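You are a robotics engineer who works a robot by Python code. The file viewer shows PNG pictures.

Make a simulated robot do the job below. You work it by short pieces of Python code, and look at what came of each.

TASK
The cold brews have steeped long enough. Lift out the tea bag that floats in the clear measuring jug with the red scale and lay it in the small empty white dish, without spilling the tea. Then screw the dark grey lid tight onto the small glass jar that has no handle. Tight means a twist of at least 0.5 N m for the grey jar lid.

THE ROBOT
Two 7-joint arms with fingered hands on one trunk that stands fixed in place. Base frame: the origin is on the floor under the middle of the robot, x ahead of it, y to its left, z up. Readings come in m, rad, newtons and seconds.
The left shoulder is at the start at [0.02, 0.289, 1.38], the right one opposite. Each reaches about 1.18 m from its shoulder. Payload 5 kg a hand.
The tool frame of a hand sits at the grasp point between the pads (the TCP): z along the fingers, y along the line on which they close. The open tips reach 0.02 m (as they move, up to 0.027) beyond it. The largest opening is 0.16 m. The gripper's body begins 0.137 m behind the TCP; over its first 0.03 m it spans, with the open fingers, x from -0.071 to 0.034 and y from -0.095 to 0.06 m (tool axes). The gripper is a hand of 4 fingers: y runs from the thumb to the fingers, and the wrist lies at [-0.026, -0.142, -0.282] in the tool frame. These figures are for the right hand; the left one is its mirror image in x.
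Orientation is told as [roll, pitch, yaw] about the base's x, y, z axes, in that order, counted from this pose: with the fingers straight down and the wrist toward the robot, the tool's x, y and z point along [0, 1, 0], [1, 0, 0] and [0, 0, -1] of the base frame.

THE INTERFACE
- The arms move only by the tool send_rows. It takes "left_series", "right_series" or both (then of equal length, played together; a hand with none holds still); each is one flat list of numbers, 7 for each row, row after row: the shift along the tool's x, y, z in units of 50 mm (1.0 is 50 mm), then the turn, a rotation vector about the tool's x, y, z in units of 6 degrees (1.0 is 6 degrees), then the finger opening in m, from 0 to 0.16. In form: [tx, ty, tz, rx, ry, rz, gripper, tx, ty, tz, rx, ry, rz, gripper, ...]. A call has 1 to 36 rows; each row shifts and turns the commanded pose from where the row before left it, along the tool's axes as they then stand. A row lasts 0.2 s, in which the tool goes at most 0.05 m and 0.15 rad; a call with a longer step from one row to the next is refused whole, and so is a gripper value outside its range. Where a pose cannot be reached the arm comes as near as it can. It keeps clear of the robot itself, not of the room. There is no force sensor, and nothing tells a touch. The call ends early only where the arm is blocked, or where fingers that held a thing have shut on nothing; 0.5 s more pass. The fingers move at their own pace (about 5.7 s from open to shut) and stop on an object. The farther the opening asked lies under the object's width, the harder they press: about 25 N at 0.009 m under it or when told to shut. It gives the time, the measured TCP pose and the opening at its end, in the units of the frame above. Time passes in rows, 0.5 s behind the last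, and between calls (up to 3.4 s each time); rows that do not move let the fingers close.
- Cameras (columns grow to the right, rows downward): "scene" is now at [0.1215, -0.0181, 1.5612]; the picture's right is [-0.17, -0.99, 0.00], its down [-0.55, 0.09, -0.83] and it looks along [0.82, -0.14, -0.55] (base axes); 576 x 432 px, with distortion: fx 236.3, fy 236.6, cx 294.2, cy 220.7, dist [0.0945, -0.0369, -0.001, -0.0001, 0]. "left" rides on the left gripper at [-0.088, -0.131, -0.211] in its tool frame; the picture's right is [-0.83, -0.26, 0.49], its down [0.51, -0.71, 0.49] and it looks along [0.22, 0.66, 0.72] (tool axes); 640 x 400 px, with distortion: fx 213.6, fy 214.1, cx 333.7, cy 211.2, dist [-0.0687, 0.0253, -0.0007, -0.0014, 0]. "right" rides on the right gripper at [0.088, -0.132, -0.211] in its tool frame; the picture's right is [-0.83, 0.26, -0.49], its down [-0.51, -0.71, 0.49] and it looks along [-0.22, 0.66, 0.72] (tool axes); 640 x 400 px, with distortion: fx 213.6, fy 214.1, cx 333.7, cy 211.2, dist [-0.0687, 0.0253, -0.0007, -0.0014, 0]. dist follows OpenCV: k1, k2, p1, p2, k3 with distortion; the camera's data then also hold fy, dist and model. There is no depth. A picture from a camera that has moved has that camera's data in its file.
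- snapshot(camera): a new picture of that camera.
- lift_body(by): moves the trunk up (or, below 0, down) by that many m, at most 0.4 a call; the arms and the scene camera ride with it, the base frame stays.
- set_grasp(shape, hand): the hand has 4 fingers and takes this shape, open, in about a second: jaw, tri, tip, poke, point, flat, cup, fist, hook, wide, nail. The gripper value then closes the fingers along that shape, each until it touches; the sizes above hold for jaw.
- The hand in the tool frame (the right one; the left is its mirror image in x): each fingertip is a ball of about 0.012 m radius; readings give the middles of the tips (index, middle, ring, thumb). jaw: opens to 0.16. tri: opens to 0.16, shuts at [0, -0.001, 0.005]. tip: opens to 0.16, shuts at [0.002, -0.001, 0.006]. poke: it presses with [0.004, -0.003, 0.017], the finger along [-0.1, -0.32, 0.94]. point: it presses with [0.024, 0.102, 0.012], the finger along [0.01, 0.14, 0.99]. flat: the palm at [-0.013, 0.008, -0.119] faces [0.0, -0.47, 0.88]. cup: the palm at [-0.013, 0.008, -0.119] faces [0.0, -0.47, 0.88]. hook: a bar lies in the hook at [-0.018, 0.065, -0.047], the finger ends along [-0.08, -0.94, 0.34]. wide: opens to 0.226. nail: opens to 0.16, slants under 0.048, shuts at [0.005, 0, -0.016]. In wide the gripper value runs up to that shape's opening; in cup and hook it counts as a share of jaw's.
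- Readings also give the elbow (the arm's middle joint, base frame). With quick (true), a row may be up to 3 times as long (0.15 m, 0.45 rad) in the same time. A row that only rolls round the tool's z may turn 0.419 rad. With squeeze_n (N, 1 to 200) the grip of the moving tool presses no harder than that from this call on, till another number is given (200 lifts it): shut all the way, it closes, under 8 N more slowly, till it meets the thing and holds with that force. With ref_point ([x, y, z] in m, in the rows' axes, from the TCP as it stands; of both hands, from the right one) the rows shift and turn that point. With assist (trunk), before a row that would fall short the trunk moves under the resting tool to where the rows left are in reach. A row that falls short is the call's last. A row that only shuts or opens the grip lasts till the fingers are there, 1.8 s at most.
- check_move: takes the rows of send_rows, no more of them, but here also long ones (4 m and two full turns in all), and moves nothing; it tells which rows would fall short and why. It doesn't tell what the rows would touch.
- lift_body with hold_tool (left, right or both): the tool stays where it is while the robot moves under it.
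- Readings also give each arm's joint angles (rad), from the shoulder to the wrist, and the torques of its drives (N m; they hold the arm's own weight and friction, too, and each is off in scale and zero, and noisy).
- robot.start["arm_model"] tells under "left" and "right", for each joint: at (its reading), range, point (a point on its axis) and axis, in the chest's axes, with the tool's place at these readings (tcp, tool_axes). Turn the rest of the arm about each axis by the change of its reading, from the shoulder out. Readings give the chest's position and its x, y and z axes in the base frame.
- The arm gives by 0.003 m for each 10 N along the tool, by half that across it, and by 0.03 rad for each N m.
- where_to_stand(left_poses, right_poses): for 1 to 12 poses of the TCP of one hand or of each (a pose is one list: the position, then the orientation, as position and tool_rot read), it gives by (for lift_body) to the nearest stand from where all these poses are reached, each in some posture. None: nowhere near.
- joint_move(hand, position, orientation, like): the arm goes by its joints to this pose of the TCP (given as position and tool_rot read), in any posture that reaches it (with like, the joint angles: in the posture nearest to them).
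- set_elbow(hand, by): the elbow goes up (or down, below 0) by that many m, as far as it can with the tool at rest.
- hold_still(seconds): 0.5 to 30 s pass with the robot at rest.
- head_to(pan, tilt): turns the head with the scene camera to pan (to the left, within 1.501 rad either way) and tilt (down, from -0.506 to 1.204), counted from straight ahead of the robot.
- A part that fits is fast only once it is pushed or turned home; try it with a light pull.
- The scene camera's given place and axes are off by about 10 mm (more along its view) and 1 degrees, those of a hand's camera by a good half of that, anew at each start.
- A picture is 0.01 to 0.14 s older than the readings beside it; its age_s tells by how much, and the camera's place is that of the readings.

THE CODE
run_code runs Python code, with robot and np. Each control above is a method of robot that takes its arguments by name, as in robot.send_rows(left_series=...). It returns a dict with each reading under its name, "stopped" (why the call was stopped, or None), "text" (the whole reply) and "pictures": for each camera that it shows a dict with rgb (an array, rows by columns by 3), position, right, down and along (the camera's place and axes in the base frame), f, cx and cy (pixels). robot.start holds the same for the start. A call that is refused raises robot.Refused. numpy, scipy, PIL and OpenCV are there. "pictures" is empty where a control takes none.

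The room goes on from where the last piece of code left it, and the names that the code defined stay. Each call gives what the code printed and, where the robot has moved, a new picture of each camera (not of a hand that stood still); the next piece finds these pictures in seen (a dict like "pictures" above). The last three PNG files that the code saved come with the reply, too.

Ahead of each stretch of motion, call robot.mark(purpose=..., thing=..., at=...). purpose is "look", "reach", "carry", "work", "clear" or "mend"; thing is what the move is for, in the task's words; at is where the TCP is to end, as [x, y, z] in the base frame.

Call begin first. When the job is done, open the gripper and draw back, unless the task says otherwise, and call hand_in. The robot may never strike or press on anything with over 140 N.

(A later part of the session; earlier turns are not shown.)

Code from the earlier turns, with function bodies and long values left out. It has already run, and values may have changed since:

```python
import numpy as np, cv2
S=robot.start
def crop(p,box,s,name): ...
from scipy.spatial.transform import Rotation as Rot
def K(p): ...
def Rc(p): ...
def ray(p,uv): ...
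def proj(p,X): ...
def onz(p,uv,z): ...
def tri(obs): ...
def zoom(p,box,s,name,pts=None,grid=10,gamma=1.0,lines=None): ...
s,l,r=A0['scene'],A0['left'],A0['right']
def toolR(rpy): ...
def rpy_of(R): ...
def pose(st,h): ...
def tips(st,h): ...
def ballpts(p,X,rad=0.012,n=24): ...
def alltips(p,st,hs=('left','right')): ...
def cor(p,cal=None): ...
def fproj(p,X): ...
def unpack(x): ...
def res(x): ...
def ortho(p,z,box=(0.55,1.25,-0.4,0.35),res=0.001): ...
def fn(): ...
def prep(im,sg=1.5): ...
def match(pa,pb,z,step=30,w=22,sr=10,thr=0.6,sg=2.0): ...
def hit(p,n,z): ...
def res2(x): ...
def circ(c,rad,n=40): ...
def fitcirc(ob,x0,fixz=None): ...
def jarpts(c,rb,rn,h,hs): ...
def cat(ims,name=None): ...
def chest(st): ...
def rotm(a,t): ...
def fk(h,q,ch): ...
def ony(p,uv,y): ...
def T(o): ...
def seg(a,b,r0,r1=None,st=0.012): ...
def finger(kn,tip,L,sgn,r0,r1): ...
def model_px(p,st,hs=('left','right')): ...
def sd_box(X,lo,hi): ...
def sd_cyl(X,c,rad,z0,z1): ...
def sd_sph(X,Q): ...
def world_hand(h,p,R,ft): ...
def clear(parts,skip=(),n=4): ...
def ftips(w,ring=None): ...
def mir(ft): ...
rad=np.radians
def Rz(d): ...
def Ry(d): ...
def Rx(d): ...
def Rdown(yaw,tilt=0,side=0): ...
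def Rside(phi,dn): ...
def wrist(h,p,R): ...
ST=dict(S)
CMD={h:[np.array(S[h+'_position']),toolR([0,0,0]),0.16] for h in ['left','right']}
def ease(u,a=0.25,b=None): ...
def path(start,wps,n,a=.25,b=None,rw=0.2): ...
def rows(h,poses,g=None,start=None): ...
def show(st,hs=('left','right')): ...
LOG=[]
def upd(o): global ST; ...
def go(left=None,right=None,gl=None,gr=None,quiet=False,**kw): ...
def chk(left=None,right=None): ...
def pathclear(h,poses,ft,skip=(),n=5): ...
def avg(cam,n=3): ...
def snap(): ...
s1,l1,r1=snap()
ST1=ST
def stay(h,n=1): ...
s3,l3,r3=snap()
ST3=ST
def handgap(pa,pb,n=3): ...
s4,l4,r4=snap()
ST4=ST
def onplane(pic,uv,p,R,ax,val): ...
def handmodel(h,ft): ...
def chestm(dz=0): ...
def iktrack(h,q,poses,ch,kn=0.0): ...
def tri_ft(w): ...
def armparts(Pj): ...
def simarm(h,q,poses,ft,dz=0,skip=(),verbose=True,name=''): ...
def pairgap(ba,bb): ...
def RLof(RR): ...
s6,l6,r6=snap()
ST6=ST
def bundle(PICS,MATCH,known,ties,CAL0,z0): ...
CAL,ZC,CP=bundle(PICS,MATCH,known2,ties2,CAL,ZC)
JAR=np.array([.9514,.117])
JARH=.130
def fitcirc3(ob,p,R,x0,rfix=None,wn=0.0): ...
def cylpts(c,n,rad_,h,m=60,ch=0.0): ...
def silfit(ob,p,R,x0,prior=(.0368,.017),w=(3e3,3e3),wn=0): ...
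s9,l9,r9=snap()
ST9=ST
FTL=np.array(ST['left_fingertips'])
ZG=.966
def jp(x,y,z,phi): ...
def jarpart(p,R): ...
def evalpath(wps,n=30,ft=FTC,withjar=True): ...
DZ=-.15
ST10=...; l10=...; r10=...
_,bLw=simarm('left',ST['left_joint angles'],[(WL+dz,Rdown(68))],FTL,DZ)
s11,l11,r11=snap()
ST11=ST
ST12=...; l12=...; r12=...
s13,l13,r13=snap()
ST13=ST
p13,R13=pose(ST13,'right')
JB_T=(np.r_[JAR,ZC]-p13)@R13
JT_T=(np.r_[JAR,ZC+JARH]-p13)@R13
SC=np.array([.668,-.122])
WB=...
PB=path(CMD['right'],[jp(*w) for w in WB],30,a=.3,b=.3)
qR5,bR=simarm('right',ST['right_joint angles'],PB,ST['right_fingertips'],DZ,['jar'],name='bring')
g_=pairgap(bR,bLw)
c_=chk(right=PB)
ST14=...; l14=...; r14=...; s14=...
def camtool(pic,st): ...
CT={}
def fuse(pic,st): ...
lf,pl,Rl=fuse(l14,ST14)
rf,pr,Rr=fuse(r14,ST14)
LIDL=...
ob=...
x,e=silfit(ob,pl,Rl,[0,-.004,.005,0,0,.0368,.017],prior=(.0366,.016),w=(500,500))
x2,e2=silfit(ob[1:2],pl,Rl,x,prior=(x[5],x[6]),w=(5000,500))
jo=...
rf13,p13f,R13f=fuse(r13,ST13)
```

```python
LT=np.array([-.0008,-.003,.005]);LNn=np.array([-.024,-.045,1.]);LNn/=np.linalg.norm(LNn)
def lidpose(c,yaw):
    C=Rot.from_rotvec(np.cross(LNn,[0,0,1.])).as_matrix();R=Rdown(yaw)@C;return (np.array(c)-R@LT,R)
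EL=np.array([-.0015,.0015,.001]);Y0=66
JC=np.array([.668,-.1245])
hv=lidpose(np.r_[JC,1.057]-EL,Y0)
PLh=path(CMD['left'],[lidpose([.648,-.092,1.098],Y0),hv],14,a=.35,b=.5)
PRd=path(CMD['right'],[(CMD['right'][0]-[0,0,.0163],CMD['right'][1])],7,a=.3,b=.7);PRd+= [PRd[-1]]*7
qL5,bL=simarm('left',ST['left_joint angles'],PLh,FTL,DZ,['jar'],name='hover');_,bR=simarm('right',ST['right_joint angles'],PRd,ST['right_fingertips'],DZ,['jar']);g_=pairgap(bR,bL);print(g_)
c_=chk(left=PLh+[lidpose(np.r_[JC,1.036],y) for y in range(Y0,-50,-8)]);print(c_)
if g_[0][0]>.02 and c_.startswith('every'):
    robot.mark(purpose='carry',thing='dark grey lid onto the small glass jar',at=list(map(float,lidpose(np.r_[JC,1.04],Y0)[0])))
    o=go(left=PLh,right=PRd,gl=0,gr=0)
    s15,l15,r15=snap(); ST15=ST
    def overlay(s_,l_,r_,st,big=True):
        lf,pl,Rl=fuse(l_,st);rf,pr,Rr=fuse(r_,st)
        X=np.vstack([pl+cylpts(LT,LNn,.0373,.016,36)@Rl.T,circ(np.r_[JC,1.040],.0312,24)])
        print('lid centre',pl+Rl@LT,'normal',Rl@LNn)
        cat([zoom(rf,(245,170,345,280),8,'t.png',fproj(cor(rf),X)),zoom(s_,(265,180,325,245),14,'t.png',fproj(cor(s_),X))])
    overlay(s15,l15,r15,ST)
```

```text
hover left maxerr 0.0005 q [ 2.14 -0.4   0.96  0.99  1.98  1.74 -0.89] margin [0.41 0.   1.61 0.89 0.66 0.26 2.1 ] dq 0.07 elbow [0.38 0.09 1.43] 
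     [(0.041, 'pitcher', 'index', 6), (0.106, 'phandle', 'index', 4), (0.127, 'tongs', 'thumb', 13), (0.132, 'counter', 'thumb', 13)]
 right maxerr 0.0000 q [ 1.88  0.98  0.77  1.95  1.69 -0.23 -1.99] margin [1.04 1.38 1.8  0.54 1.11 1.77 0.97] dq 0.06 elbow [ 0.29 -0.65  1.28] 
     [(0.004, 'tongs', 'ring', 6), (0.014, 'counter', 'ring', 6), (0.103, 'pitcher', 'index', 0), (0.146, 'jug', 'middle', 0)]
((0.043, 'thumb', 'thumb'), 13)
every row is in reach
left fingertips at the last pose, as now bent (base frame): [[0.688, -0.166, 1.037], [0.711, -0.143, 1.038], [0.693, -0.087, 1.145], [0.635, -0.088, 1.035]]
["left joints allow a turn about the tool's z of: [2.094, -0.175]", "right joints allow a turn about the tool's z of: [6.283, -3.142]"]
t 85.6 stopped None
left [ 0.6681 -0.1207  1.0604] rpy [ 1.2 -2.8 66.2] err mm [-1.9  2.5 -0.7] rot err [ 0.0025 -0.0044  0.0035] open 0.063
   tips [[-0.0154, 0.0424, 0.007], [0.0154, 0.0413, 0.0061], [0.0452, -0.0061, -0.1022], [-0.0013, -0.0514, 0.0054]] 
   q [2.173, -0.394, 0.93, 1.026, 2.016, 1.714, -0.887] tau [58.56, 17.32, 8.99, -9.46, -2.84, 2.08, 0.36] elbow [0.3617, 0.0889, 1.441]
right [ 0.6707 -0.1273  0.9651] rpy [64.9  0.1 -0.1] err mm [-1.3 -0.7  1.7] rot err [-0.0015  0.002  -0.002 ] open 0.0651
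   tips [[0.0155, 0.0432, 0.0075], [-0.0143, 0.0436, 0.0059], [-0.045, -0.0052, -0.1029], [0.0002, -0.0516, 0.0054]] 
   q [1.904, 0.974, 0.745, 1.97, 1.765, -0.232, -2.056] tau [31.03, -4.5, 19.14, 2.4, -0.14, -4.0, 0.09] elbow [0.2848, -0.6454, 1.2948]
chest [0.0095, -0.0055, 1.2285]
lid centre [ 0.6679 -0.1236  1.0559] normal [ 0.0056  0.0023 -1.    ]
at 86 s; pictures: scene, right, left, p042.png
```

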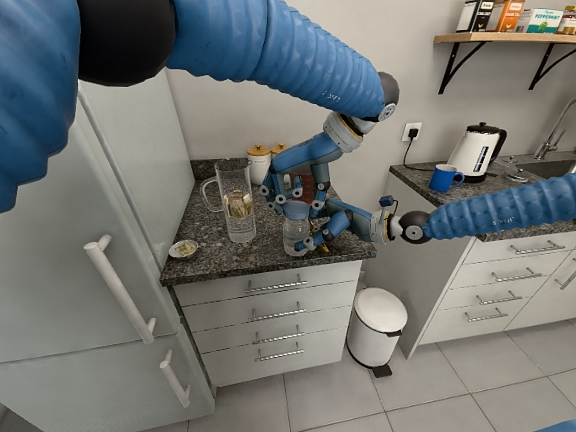

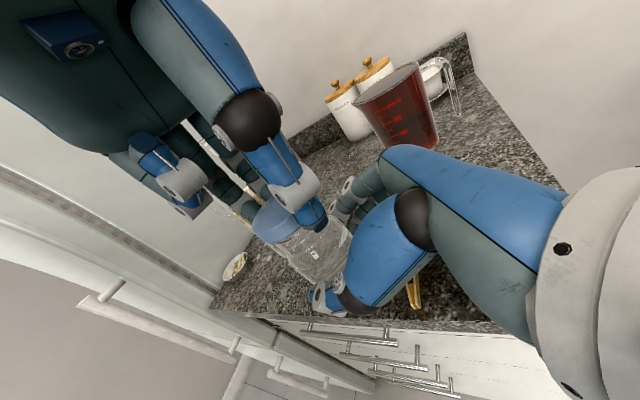

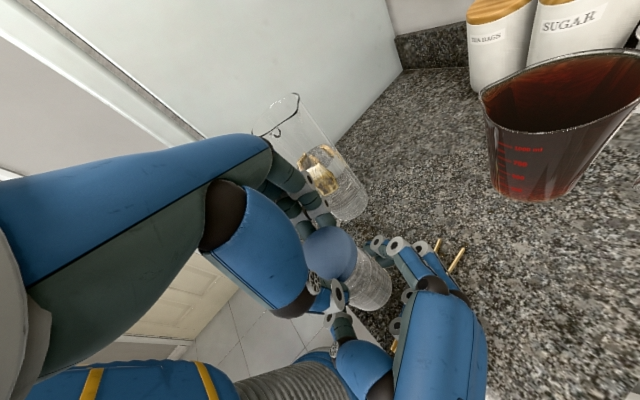

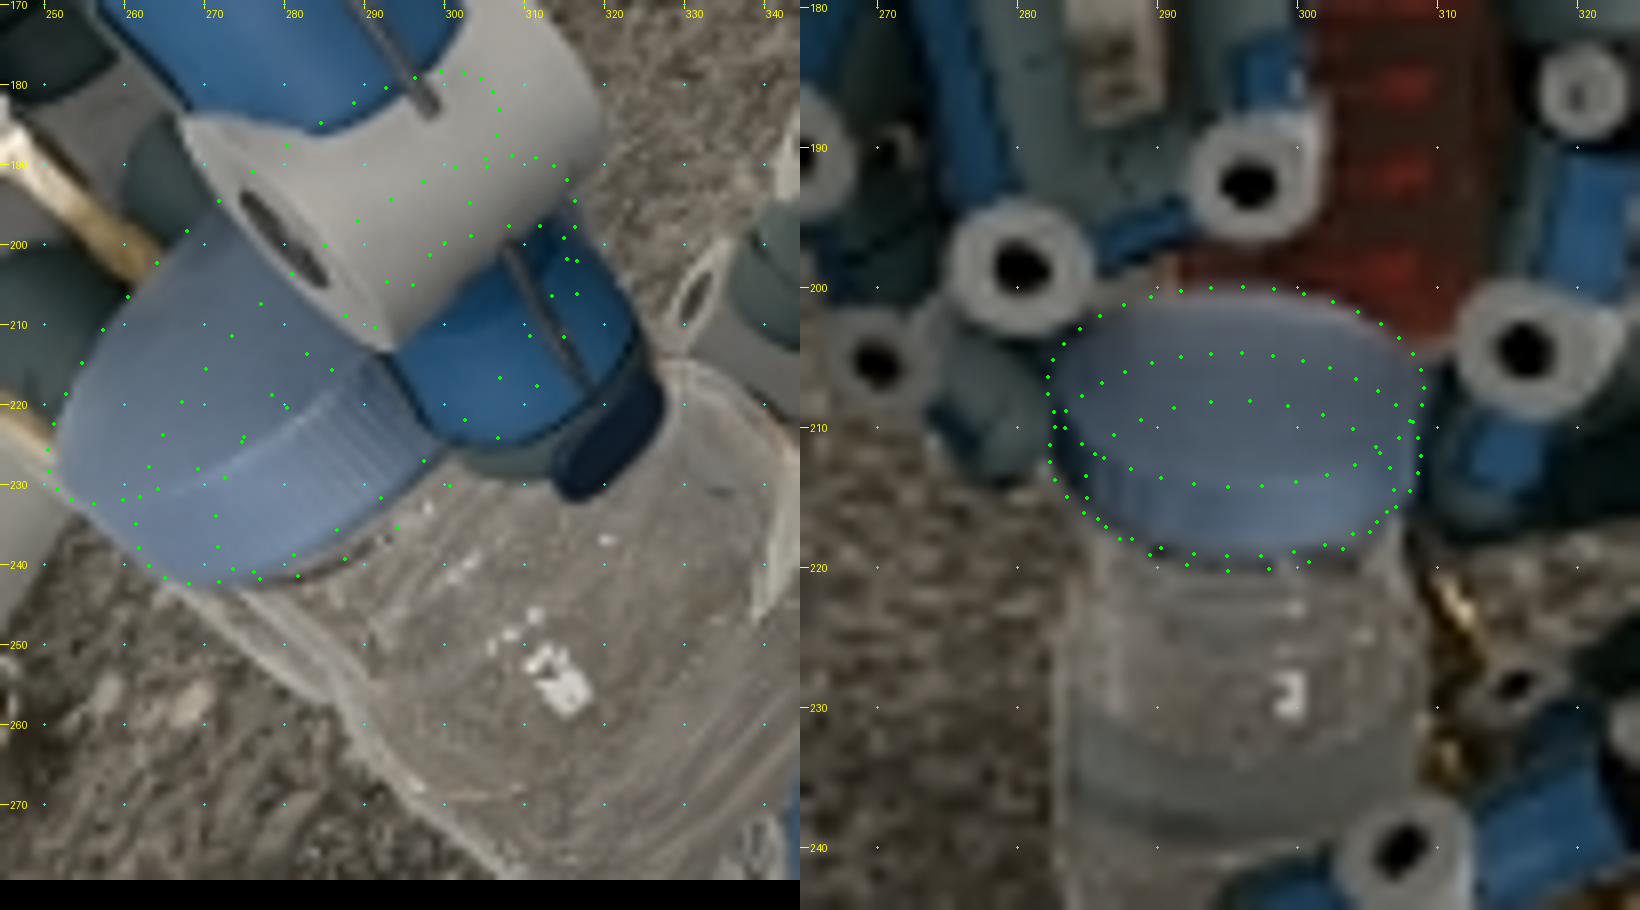

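```python
def jac(h,st,pt):
    p,R,Pj,Ax=fk(h,st[h+'_joint angles'],chest(st));pm,Rm=pose(st,h);pt=pt+(p-pm)
    return np.vstack([np.cross(Ax,pt-Pj).T,Ax.T])
SGT=np.array([1.0,1.2,.5,.6,.15,.15,.08])
def dwrench(h,st,st0,pt):
    J=jac(h,st,pt);dt=np.array(st[h+'_joint torques'])-st0[h+'_joint torques']
    return np.linalg.lstsq(J.T/SGT[:,None],dt/SGT,rcond=None)[0].round(2)
def lidnow(st=None):
    st=ST if st is None else st;p,R=pose(st,'left');return p+R@LT,R@LNn
JC=np.array([.6668,-.1257])
EL=lidnow()[0]-(CMD['left'][0]+CMD['left'][1]@LT);EL[2]=0;print(EL)
Pd=path(CMD['left'],[lidpose(np.r_[JC,1.051]-EL,Y0),lidpose(np.r_[JC,1.042]-EL,Y0)],7,a=.3,b=.5)
o=go(left=Pd,gl=0)
print(lidnow(),dwrench('left',ST,ST15,np.r_[JC,1.04]),dwrench('right',ST,ST15,np.r_[JC,1.04]));show(ST,['right'])
s16,l16,r16=snap(); ST16=ST; overlay(s16,l16,r16,ST)
```

```text
[-0.0019  0.0025  0.    ]
["left joints allow a turn about the tool's z of: [2.094, -0.175]"]
t 87.4 stopped None
left [ 0.6682 -0.1233  1.0486] rpy [ 1.1 -2.6 66.1] err mm [-1.   2.1  1.5] rot err [-0.002  -0.0046  0.0024] open 0.0627
   tips [[-0.0154, 0.0424, 0.007], [0.0154, 0.0413, 0.0061], [0.0452, -0.0061, -0.1022], [-0.0013, -0.0514, 0.0054]] 
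   q [2.157, -0.398, 0.925, 1.033, 2.011, 1.7, -0.871] tau [57.43, 16.35, 9.07, -9.66, -2.82, 1.53, 0.45] elbow [0.3679, 0.0884, 1.4313]
chest [0.0093, -0.0055, 1.2286]
(array([ 0.6677, -0.1261,  1.0435]), array([ 0.0046, -0.002 , -1.    ])) [ 2.76 -3.41 -1.88  0.72  0.45  0.46] [-1.76  3.23 -0.81 -0.01 -0.01 -0.29]
t 87.4 stopped None
right [ 0.6709 -0.1271  0.9654] rpy [65.   0.1 -0.1] err mm [-1.1 -0.5  2. ] rot err [ 0.0005  0.002  -0.002 ] open 0.0651
   tips [[0.0155, 0.0432, 0.0075], [-0.0143, 0.0436, 0.0059], [-0.045, -0.0052, -0.1029], [0.0014, -0.052, 0.005]] 
   q [1.901, 0.974, 0.749, 1.969, 1.756, -0.234, -2.049] tau [30.2, -6.31, 19.07, 4.37, -0.47, -3.68, -0.12] elbow [0.2848, -0.6454, 1.2948]
chest [0.0093, -0.0055, 1.2286]
lid centre [ 0.6676 -0.1261  1.0432] normal [ 0.0047 -0.0011 -1.    ]
at 87 s; pictures: scene, left, p043.png
```

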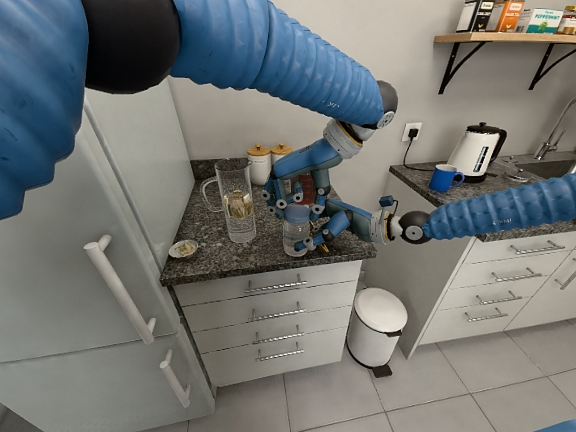

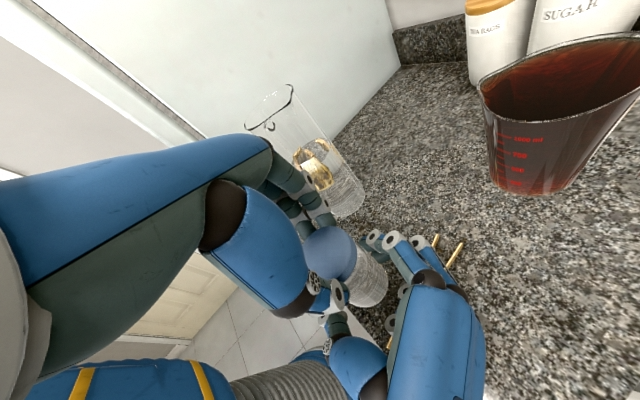

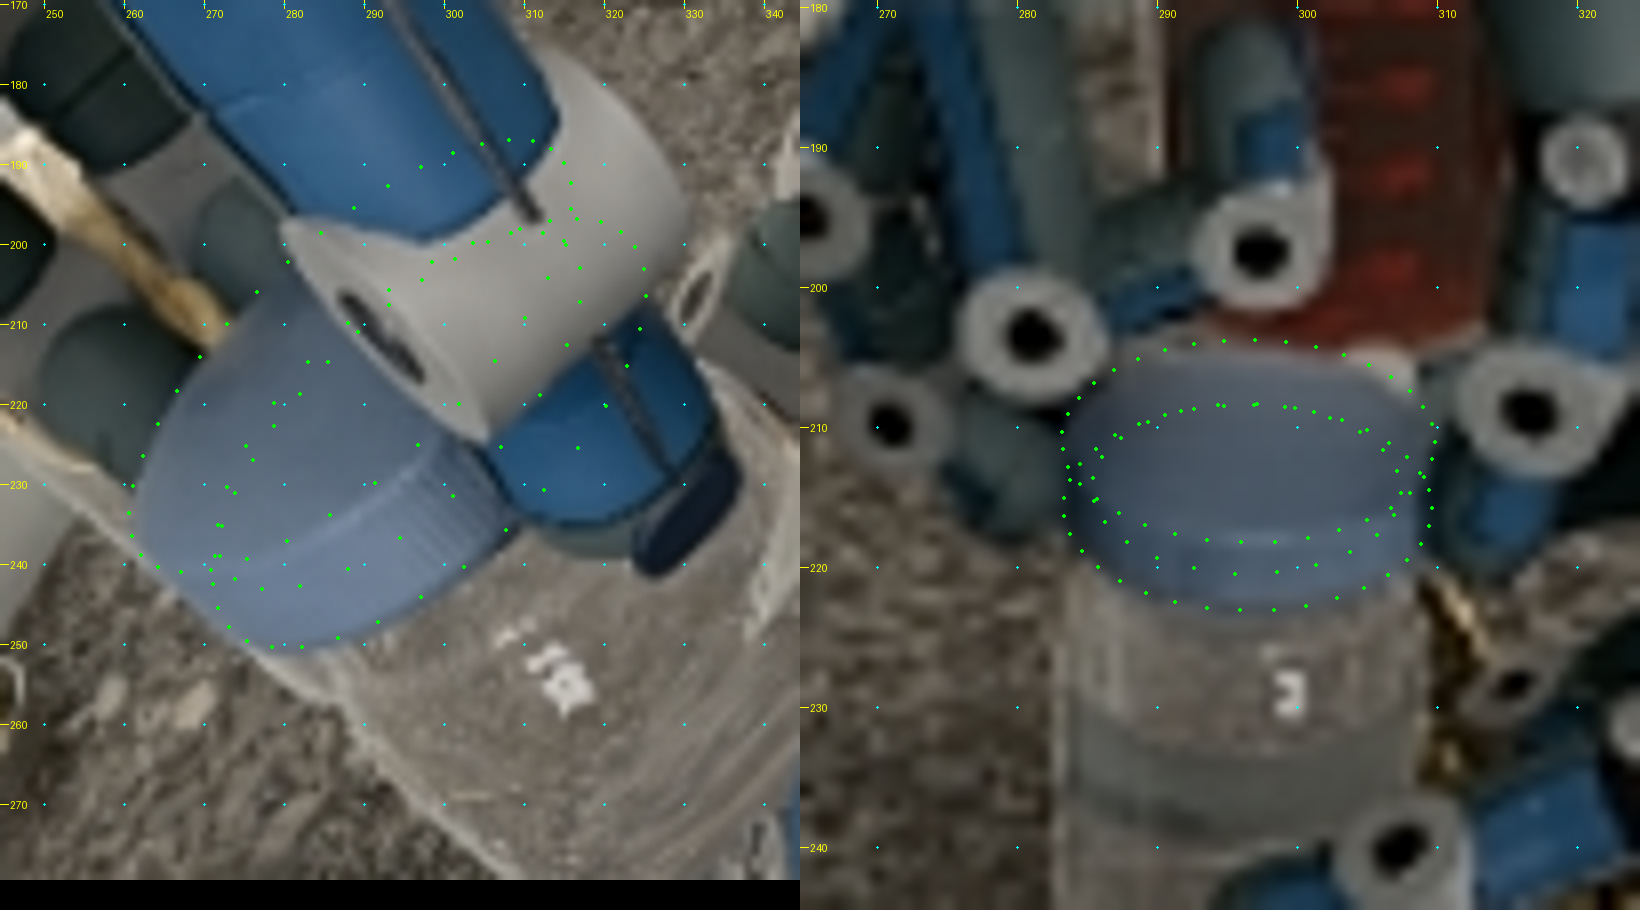

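```python
def status(ref=None):
    ref=ST15 if ref is None else ref
    print('lid',*lidnow(),'\n WL',dwrench('left',ST,ref,np.r_[JC,1.04]),'WR',dwrench('right',ST,ST15,np.r_[JC,1.04]));show(ST,['right'])
o=go(left=path(CMD['left'],[lidpose(np.r_[JC,1.0365]-EL,Y0)],4,a=.3,b=.5),gl=0);status()
s17,l17,r17=snap(); ST17=ST; overlay(s17,l17,r17,ST)
```

```text
["left joints allow a turn about the tool's z of: [2.094, -0.175]"]
t 88.4 stopped None
left [ 0.6677 -0.1225  1.0465] rpy [ 1.2 -2.3 66.2] err mm [-1.5  2.9  4.9] rot err [-0.0048 -0.0011  0.0035] open 0.0627
   tips [[-0.0154, 0.0424, 0.007], [0.0154, 0.0413, 0.0061], [0.0452, -0.0061, -0.1022], [-0.0005, -0.0497, 0.0044]] 
   q [2.154, -0.396, 0.925, 1.03, 2.011, 1.7, -0.873] tau [49.82, 12.92, 8.55, -7.33, -2.05, -0.04, 0.44] elbow [0.37, 0.0878, 1.4325]
chest [0.0086, -0.0047, 1.2268]
lid [ 0.6672 -0.1253  1.0414] [ 0.0011 -0.0048 -1.    ] 
 WL [  7.48  -9.11 -13.69   2.14   0.97   1.1 ] WR [-4.51  3.42  0.05 -0.42 -0.09 -1.58]
t 88.4 stopped None
right [ 0.6709 -0.1268  0.9652] rpy [65.   0.1 -0.1] err mm [-1.1 -0.2  1.8] rot err [ 0.0005  0.002  -0.002 ] open 0.0651
   tips [[0.0155, 0.0432, 0.0075], [-0.0143, 0.0436, 0.0059], [-0.045, -0.0052, -0.1029], [0.0014, -0.052, 0.005]] 
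   q [1.899, 0.972, 0.749, 1.965, 1.756, -0.234, -2.046] tau [30.78, -6.12, 18.75, 4.7, -0.37, -3.75, -0.15] elbow [0.2834, -0.6443, 1.2904]
chest [0.0086, -0.0047, 1.2268]
lid centre [ 0.6672 -0.1252  1.0412] normal [ 0.0019 -0.0039 -1.    ]
at 88 s; pictures: scene, p044.png
```

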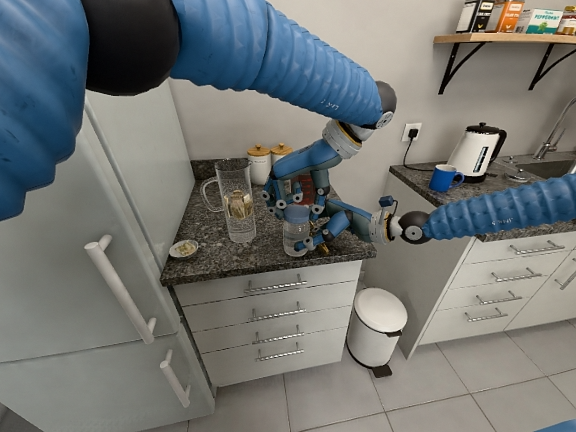

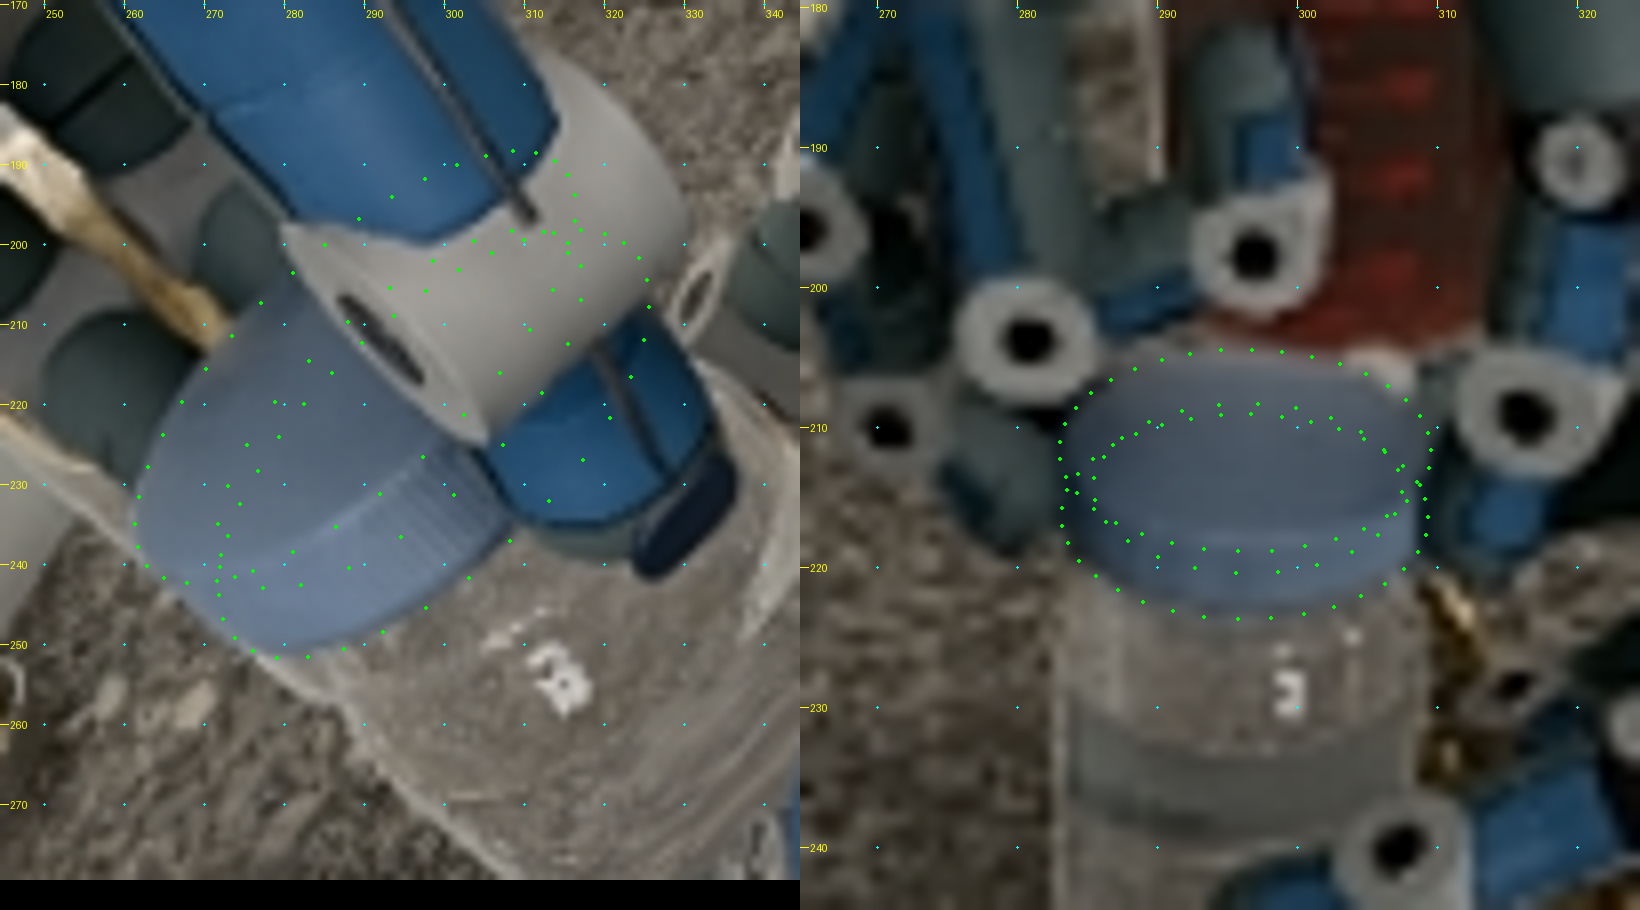

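```python
EL=np.array([-.0014,.002,.0008]);JC=np.array([.667,-.1257])
def stroke(y0,y1,z0,z1,n=None):
    n=n or max(3,int(np.ceil(abs(y1-y0)/7.0)));u=ease(np.arange(1,n+1)/n,.17,.17)
    return [lidpose(np.r_[JC,z0+(z1-z0)*t]-EL,y0+(y1-y0)*t) for t in u]
def dwrench(h,st,st0,pt):
    J=jac(h,st,pt);dt=np.array(st[h+'_joint torques'])-st0[h+'_joint torques']
    return np.linalg.lstsq(np.vstack([J.T/SGT[:,None],np.diag([.1,.1,.05,5,5,.5])]),np.r_[dt/SGT,np.zeros(6)],rcond=None)[0].round(2)
PS=stroke(Y0,-44,1.0395,1.0385)
_,bL=simarm('left',ST['left_joint angles'],PS,FTL,DZ,['jar'],name='stroke');_,bR=simarm('right',ST['right_joint angles'],stay('right'),ST['right_fingertips'],DZ,['jar'],verbose=False);g_=pairgap(bR,bL);print(g_)
c_=chk(left=PS);print(c_[:40]);rr=np.array(rows('left',PS)).reshape(-1,7);print(np.linalg.norm(rr[:,3:6],axis=1).max()*rad(6))
if g_[0][0]>.012 and c_.startswith('every'):
    robot.mark(purpose='work',thing='dark grey lid, screwed onto the small glass jar',at=list(map(float,PS[-1][0])))
    o=go(left=PS,gl=0);print(lidnow());show(ST,['right'])
    s18,l18,r18=snap(); ST18=ST; overlay(s18,l18,r18,ST)
```

```text
stroke left maxerr 0.0010 q [ 2.07  0.24  1.17  1.68  1.52  0.72 -2.36] margin [0.77 0.   1.4  0.8  0.85 0.31 0.65] dq 0.19 elbow [0.43 0.36 1.42] 
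     [(0.058, 'pitcher', 'ring', 7), (0.07, 'fridge', 'fore', 15), (0.107, 'tongs', 'index', 13), (0.114, 'counter', 'thumb', 8)]
((0.018, 'index', 'index'), 12)
every row is in reach
left fingertips at
0.14109993629623546
["left joints allow a turn about the tool's z of: [0.349, -2.269]"]
t 92.1 stopped None
left [ 0.6706 -0.1261  1.0462] rpy [  1.3  -2.1 -43.9] err mm [-0.3  3.   3.4] rot err [0.0041 0.0071 0.0014] open 0.0628
   tips [[-0.0155, 0.0414, 0.0066], [0.014, 0.0414, 0.0061], [0.0452, -0.0061, -0.1022], [-0.0008, -0.0507, 0.0054]] 
   q [2.105, 0.236, 1.126, 1.684, 1.569, 0.689, -2.367] tau [59.08, 4.96, 25.38, -7.77, -1.83, -4.33, 0.32] elbow [0.4088, 0.3636, 1.4446]
chest [0.0089, -0.0038, 1.2292]
(array([ 0.6681, -0.1246,  1.0411]), array([-0.0071,  0.0041, -1.    ]))
t 92.1 stopped None
right [ 0.6711 -0.127   0.9652] rpy [64.9  0.1 -0.2] err mm [-0.9 -0.4  1.8] rot err [-0.0015  0.002  -0.004 ] open 0.0662
   tips [[0.0154, 0.0428, 0.0053], [-0.0163, 0.0431, 0.0055], [-0.045, -0.0052, -0.1029], [0.0003, -0.0516, 0.005]] 
   q [1.897, 0.976, 0.747, 1.967, 1.752, -0.236, -2.046] tau [30.1, -5.62, 18.82, 5.03, -0.59, -3.61, -0.09] elbow [0.2855, -0.6479, 1.292]
chest [0.0089, -0.0038, 1.2292]
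lid centre [ 0.6681 -0.1247  1.0412] normal [-0.0073  0.0034 -1.    ]
at 92 s; pictures: scene, left, p045.png
```

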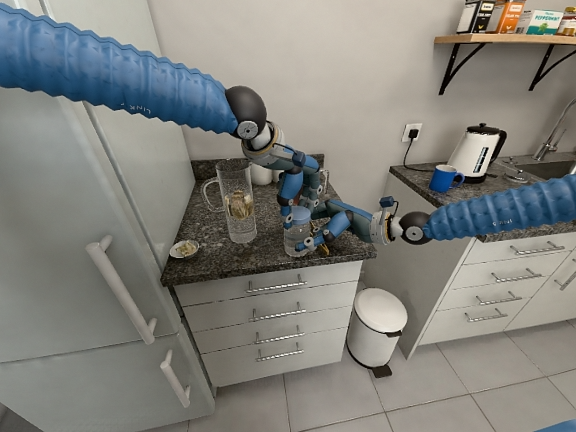

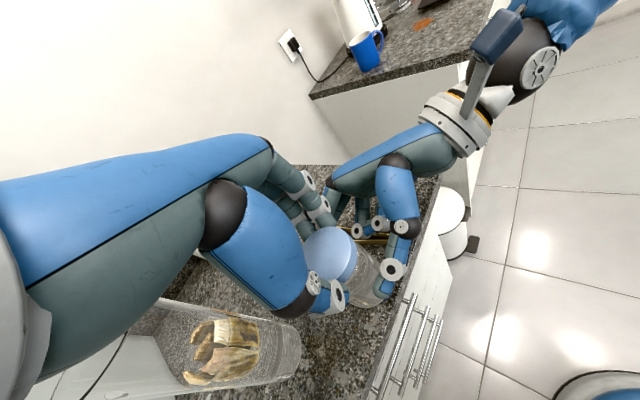

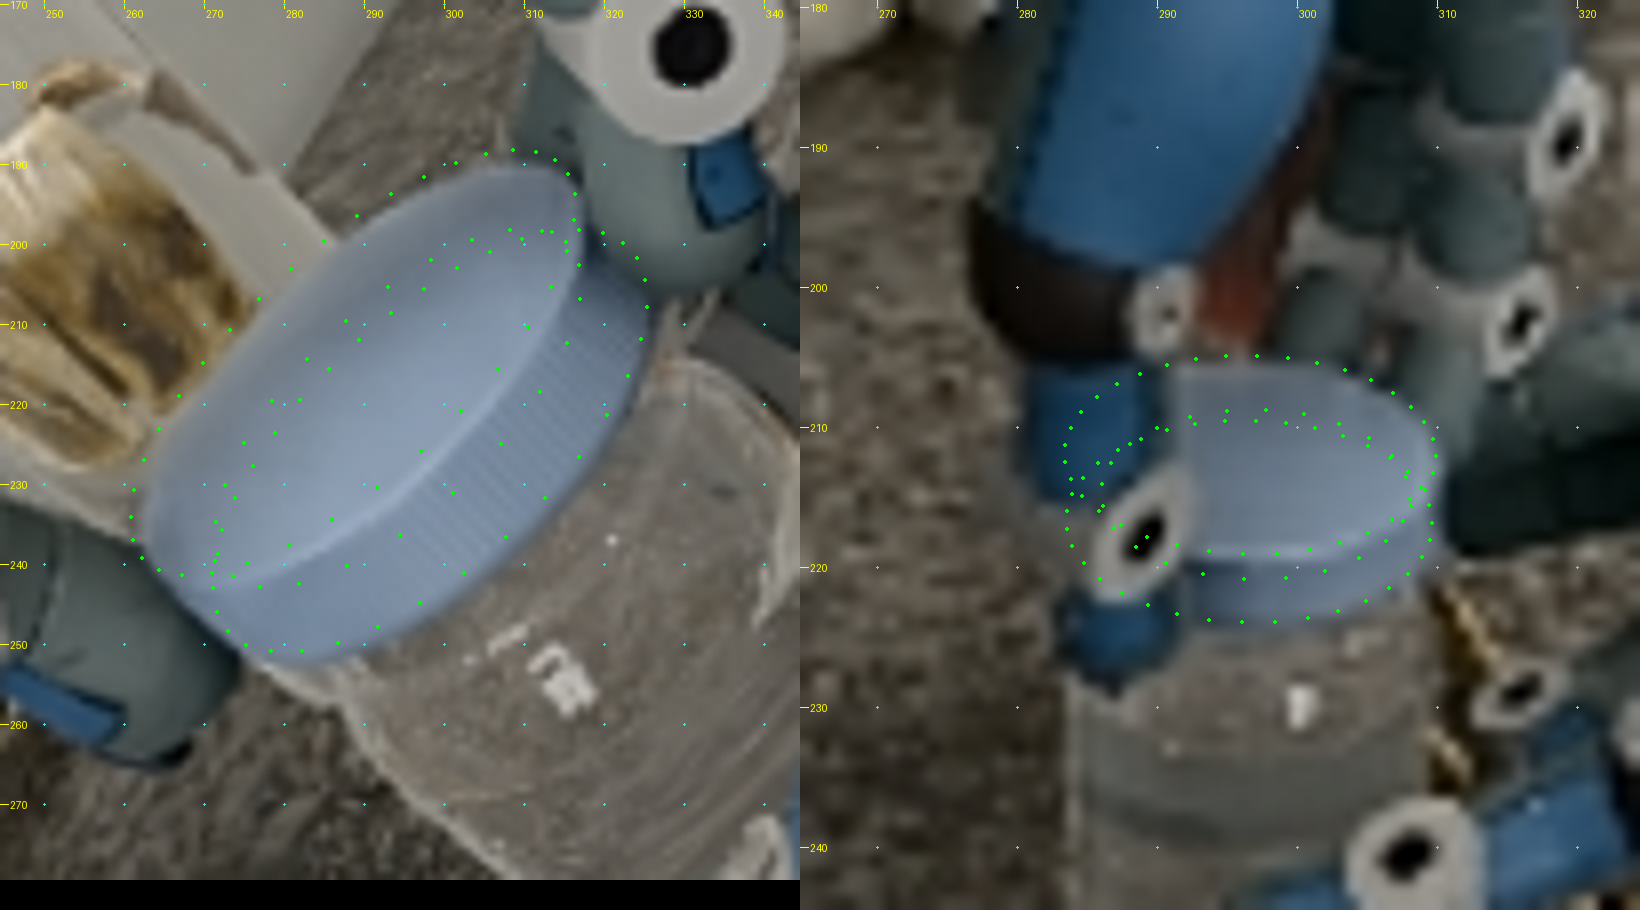

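```python
print([(x['time'],x['left_opening'],x['right_opening']) for x in LOG[-10:]])
def lidedge(pic):
    a=pic['rgb'];b=(a[...,2]-a[...,0]).astype(np.float32);out=[]
    for (u,v) in [(283,243),(289,241),(295,238),(301,233),(307,227),(312,221)]:
        t=np.arange(0,22,.1);d=np.array([.7,.714]);pr=cv2.remap(b,(u+t*d[0]).astype(np.float32)[None],(v+t*d[1]).astype(np.float32)[None],cv2.INTER_LINEAR)[0]
        th=(pr[:20].mean()+pr[-30:].mean())/2;out.append(round(float(t[np.argmax(pr<th)]),1))
    return out
for q in (r16,r17,r18):print(lidedge(q))
rf=cor(fuse(r18,ST18)[0]);print('px/mm',np.linalg.norm(np.diff(fproj(rf,[[.645,-.155,1.034],[.645,-.155,1.033]]),axis=0)))
LT=np.array([0,-.003,.0055]);LNn=np.array([0,0,1.]);Y1=-46
def back(y0,y1,z):
    pa,Ra=lidpose(np.r_[JC,z]-EL,y1);pm=np.r_[JC,z+.0055+.003]-EL
    ys=y0+(y1-y0)*np.array([.02,.08,.2,.35,.5,.65,.8,.91,.975,1.0])
    ps=[(CMD['left'][0]+pm)/2]+[pm]*7+[(pm+pa)/2,pa]
    return [(p_,Rdown(y)) for p_,y in zip(ps,ys)]
PBk=back(-44,Y0,1.040);PS=stroke(Y0,Y1,1.040,1.0375)
q_,bL=simarm('left',ST['left_joint angles'],PBk,mir(tri_ft(.092)),DZ,['jar'],name='back');print(pairgap(bR,bL))
q_,bL=simarm('left',q_,PS,FTL,DZ,['jar'],name='stroke');print(pairgap(bR,bL))
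print(chk(left=PBk+PS)[:200]);print(np.array(rows('left',PBk)).reshape(-1,7))
```

```text
[(58.9, 0.0649, 0.0642), (64.2, 0.0648, 0.1136), (67.2, 0.0648, 0.1136), (71.3, 0.0641, 0.1126), (75.7, 0.0641, 0.0668), (82.3, 0.0643, 0.0658), (85.6, 0.063, 0.0651), (87.4, 0.0627, 0.0651), (88.4, 0.0627, 0.0651), (92.1, 0.0628, 0.0662)]
[9.0, 8.2, 7.8, 7.9, 12.4, 16.6]
[8.8, 8.0, 7.5, 7.6, 12.7, 16.8]
[10.9, 10.2, 9.5, 9.7, 9.6, 9.6]
px/mm 0.9084407056425801
back left maxerr 0.0002 q [ 2.12 -0.36  0.99  1.05  1.96  1.7  -0.84] margin [0.7  0.04 1.43 0.83 0.9  0.31 0.62] dq 0.31 elbow [0.39 0.1  1.42] 
     [(0.048, 'pitcher', 'index', 9), (0.074, 'fridge', 'fore', 0), (0.107, 'tongs', 'index', 0), (0.117, 'counter', 'index', 0)]
((0.009, 'index', 'index'), 0)
stroke left maxerr 0.0002 q [ 2.    0.25  1.24  1.62  1.6   0.79 -2.49] margin [0.8  0.04 1.32 0.84 0.9  0.31 0.51] dq 0.2 elbow [0.44 0.37 1.4 ] 
     [(0.053, 'pitcher', 'ring', 7), (0.058, 'fridge', 'fore', 15), (0.104, 'tongs', 'index', 15), (0.113, 'counter', 'index', 9)]
((0.016, 'index', 'index'), 13)
every row is in reach
left fingertips at the last pose, as now bent (base frame): [[0.688, -0.167, 1.035], [0.71, -0.147, 1.036], [0.698, -0.092, 1.145], [0.634, -0.092, 1.037]]
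[[-0.0056 -0.0255 -0.0499  0.4335 -0.2206 -0.3666  0.    ]
 [-0.0057 -0.028  -0.0485  0.      0.     -1.1     0.    ]
 [ 0.      0.      0.      0.      0.     -2.2     0.    ]
 [ 0.      0.      0.      0.      0.     -2.75    0.    ]
 [ 0.      0.      0.      0.      0.     -2.75    0.    ]
 [ 0.      0.      0.      0.      0.     -2.75    0.    ]
 [ 0.      0.      0.      0.      0.     -2.75    0.    ]
 [ 0.      0.      0.      0.      0.     -2.0167  0.    ]
 [ 0.0052  0.0296  0.03    0.      0.     -1.1917  0.    ]
 [ 0.0014  0.03    0.03    0.      0.     -0.4583  0.    ]]
at 92 s; pictures: scene
```

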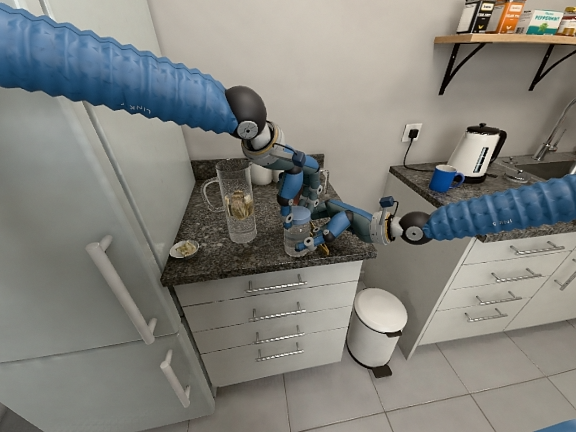

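```python
_rows=rows
def rows(*a,**k): return [round(x,7) for x in _rows(*a,**k)]
def cycle(yfrom,z,yto,sq=20):
    PBk=back(yfrom,Y0,z);PS=stroke(Y0,yto,z,z-.0003-.0023*(Y0-yto)/112)
    return go(left=stay('left')+PBk+[PBk[-1]]+PS,gl=[.086]*11+[0]*(1+len(PS)),squeeze_n=sq)
robot.mark(purpose='work',thing='dark grey lid, screwed onto the small glass jar',at=[0.669,-0.127,1.044])
o=cycle(-44,1.040,Y1);print(lidnow());show(ST,['right'])
s19,l19,r19=snap(); ST19=ST; overlay(s19,l19,r19,ST);print(lidedge(r19))
```

```text
["left joints allow a turn about the tool's z of: [0.175, -2.269]"]
t 100.5 stopped None
left [ 0.6689 -0.1274  1.0448] rpy [  0.2   0.2 -45.8] err mm [-1.6  2.5  2.7] rot err [ 0.0057 -0.0001  0.0028] open 0.0635
   tips [[-0.0157, 0.0398, 0.0064], [0.0155, 0.0437, 0.0059], [0.044, -0.0076, -0.1037], [-0.0013, -0.051, 0.005]] 
   q [2.051, 0.243, 1.19, 1.634, 1.644, 0.754, -2.496] tau [62.06, 5.48, 26.67, -6.78, -1.58, -4.38, 0.23] elbow [0.4194, 0.3656, 1.4218]
chest [0.0099, -0.0028, 1.2277]
(array([ 0.6668, -0.1252,  1.0393]), array([ 0.0001,  0.0057, -1.    ]))
t 100.5 stopped None
right [ 0.6712 -0.1271  0.9652] rpy [64.9  0.2 -0.2] err mm [-0.8 -0.5  1.8] rot err [-0.0015  0.004  -0.004 ] open 0.0658
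   tips [[0.0154, 0.0428, 0.0053], [-0.0163, 0.0431, 0.0055], [-0.045, -0.0052, -0.1029], [0.0013, -0.0528, 0.0054]] 
   q [1.902, 0.976, 0.747, 1.969, 1.756, -0.232, -2.046] tau [30.4, -5.12, 18.96, 5.24, -0.55, -3.68, -0.13] elbow [0.2855, -0.6479, 1.292]
chest [0.0099, -0.0028, 1.2277]
lid centre [ 0.6664 -0.1253  1.0389] normal [-0.0003  0.0053 -1.    ]
[11.8, 11.1, 10.5, 10.6, 10.6, 10.6]
at 100 s; pictures: scene, p046.png
```

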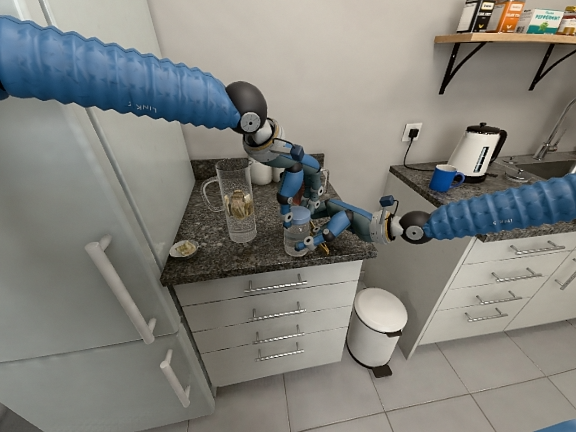

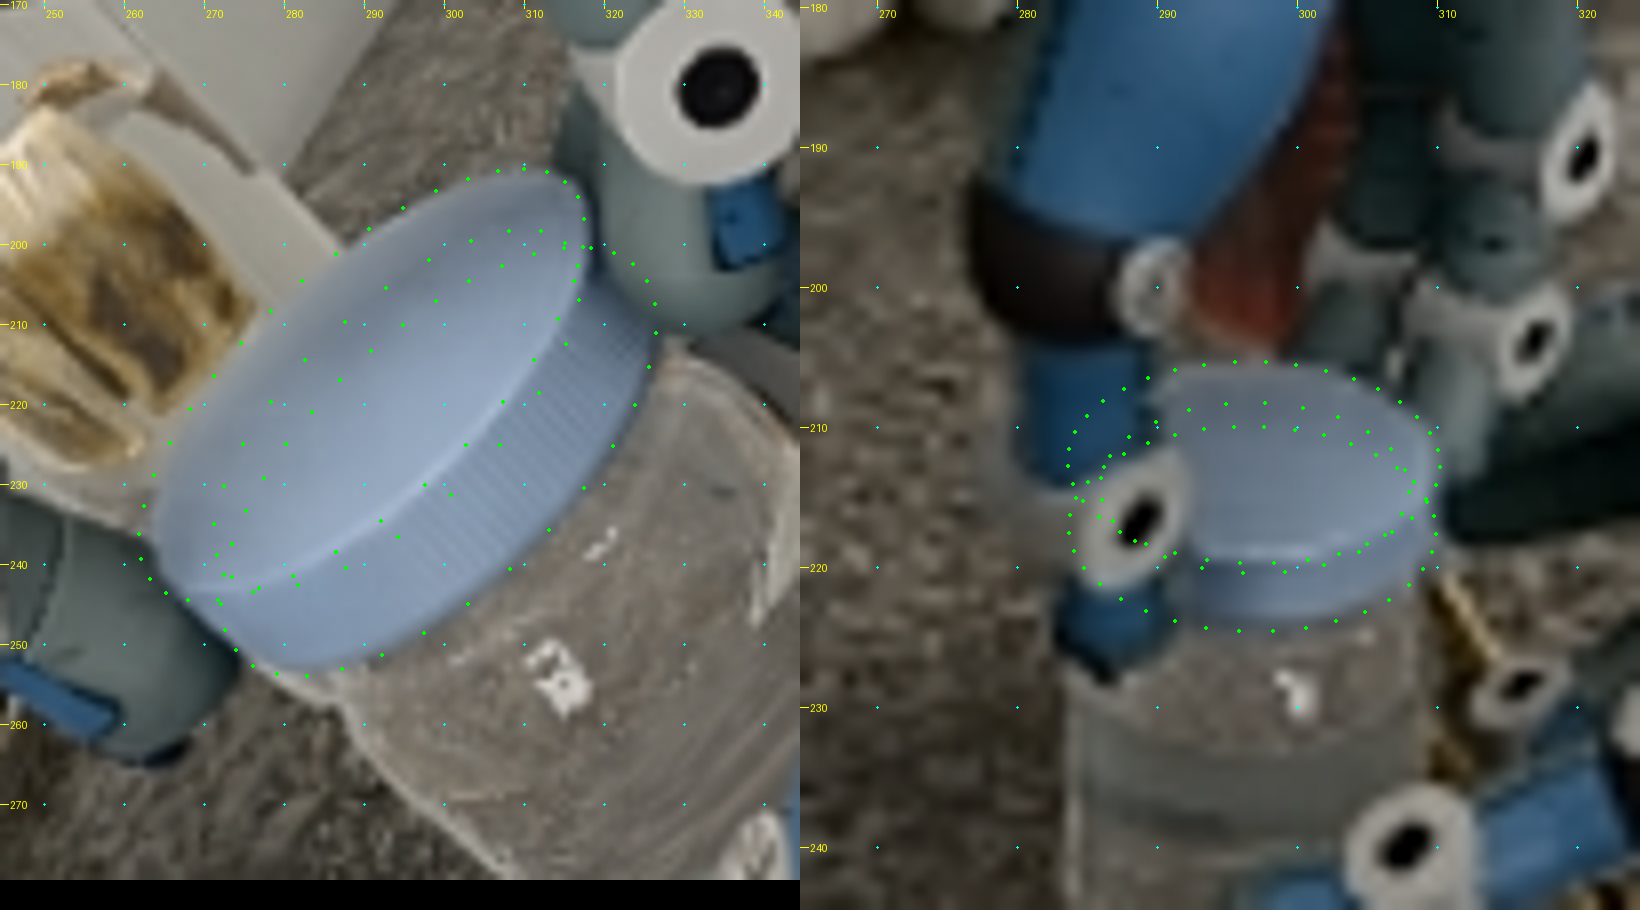

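```python
def twist():
    e=[Rot.from_matrix(pose(ST,h)[1]@CMD[h][1].T).as_rotvec()[2] for h in ('left','right')];return e[0]-.002,e[1]+.003
def zof(z,y): return z-.0003-.00105*(Y0-y)/112
def cycle(yfrom,z,stops=(10,Y1),sq=20):
    PBk=back(yfrom,Y0,z);PS=stroke(Y0,stops[0],z,zof(z,stops[0]),9)
    o=go(left=stay('left')+PBk+[PBk[-1]]+PS,gl=[.086]*11+[0]*(1+len(PS)),squeeze_n=sq);y=stops[0];print('yaw',y,'twist',twist())
    for y2 in stops[1:]:
        if o['stopped'] or twist()[0]-twist()[1]>.016: break
        o=go(left=stroke(y,y2,zof(z,y),zof(z,y2),9),gl=0);y=y2;print('yaw',y,'twist',twist())
    return y
YC=cycle(Y1,1.0391);print(lidnow());show(ST,['right'])
s20,l20,r20=snap(); ST20=ST; overlay(s20,l20,r20,ST);print(lidedge(r20))
```

```text
["left joints allow a turn about the tool's z of: [1.222, -1.222]"]
t 107.6 stopped None
left [ 0.6706 -0.1244  1.0427] rpy [ 0.2  0.2 10.3] err mm [-0.8  2.8 -0.3] rot err [0.0034 0.0037 0.0045] open 0.063
   tips [[-0.0164, 0.041, 0.0063], [0.0149, 0.042, 0.006], [0.0448, -0.0073, -0.103], [-0.0013, -0.051, 0.005]] 
   q [2.232, -0.047, 1.044, 1.595, 1.585, 1.148, -1.367] tau [58.84, 13.16, 17.7, -9.74, -3.45, 0.41, 0.29] elbow [0.3814, 0.237, 1.4891]
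chest [0.0093, -0.0032, 1.2295]
yaw 10 twist (np.float64(0.0024610654941690105), np.float64(-0.0009970659246273357))
["left joints allow a turn about the tool's z of: [0.175, -2.269]"]
t 110.0 stopped None
left [ 0.6701 -0.1259  1.0428] rpy [ -0.1   0.2 -45.8] err mm [-0.4  4.   0.3] rot err [0.0022 0.0035 0.0029] open 0.0631
   tips [[-0.0164, 0.041, 0.0063], [0.0149, 0.042, 0.006], [0.0448, -0.0073, -0.103], [-0.001, -0.0514, 0.0049]] 
   q [2.054, 0.244, 1.176, 1.634, 1.651, 0.738, -2.496] tau [62.97, 5.12, 27.06, -7.44, -1.55, -4.2, 0.2] elbow [0.4167, 0.3643, 1.4239]
chest [0.0104, -0.0027, 1.2295]
yaw -46 twist (np.float64(0.0008534518778280415), np.float64(-0.0009970659246273357))
(array([ 0.668 , -0.1237,  1.0373]), array([-0.0035,  0.0022, -1.    ]))
t 110.0 stopped None
right [ 0.6714 -0.1267  0.9665] rpy [64.9  0.2 -0.2] err mm [-0.6 -0.1  3.1] rot err [-0.0015  0.004  -0.004 ] open 0.0654
   tips [[0.0154, 0.0428, 0.0053], [-0.0163, 0.0431, 0.0055], [-0.045, -0.0052, -0.1029], [0.0009, -0.0524, 0.0052]] 
   q [1.899, 0.976, 0.747, 1.967, 1.759, -0.236, -2.053] tau [30.54, -5.33, 18.66, 4.44, -0.35, -3.79, -0.17] elbow [0.2823, -0.6428, 1.2936]
chest [0.0104, -0.0027, 1.2295]
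lid centre [ 0.6679 -0.124   1.0368] normal [-0.0038  0.0006 -1.    ]
[13.0, 12.3, 11.6, 11.8, 11.8, 11.7]
at 110 s; pictures: scene, p047.png
```

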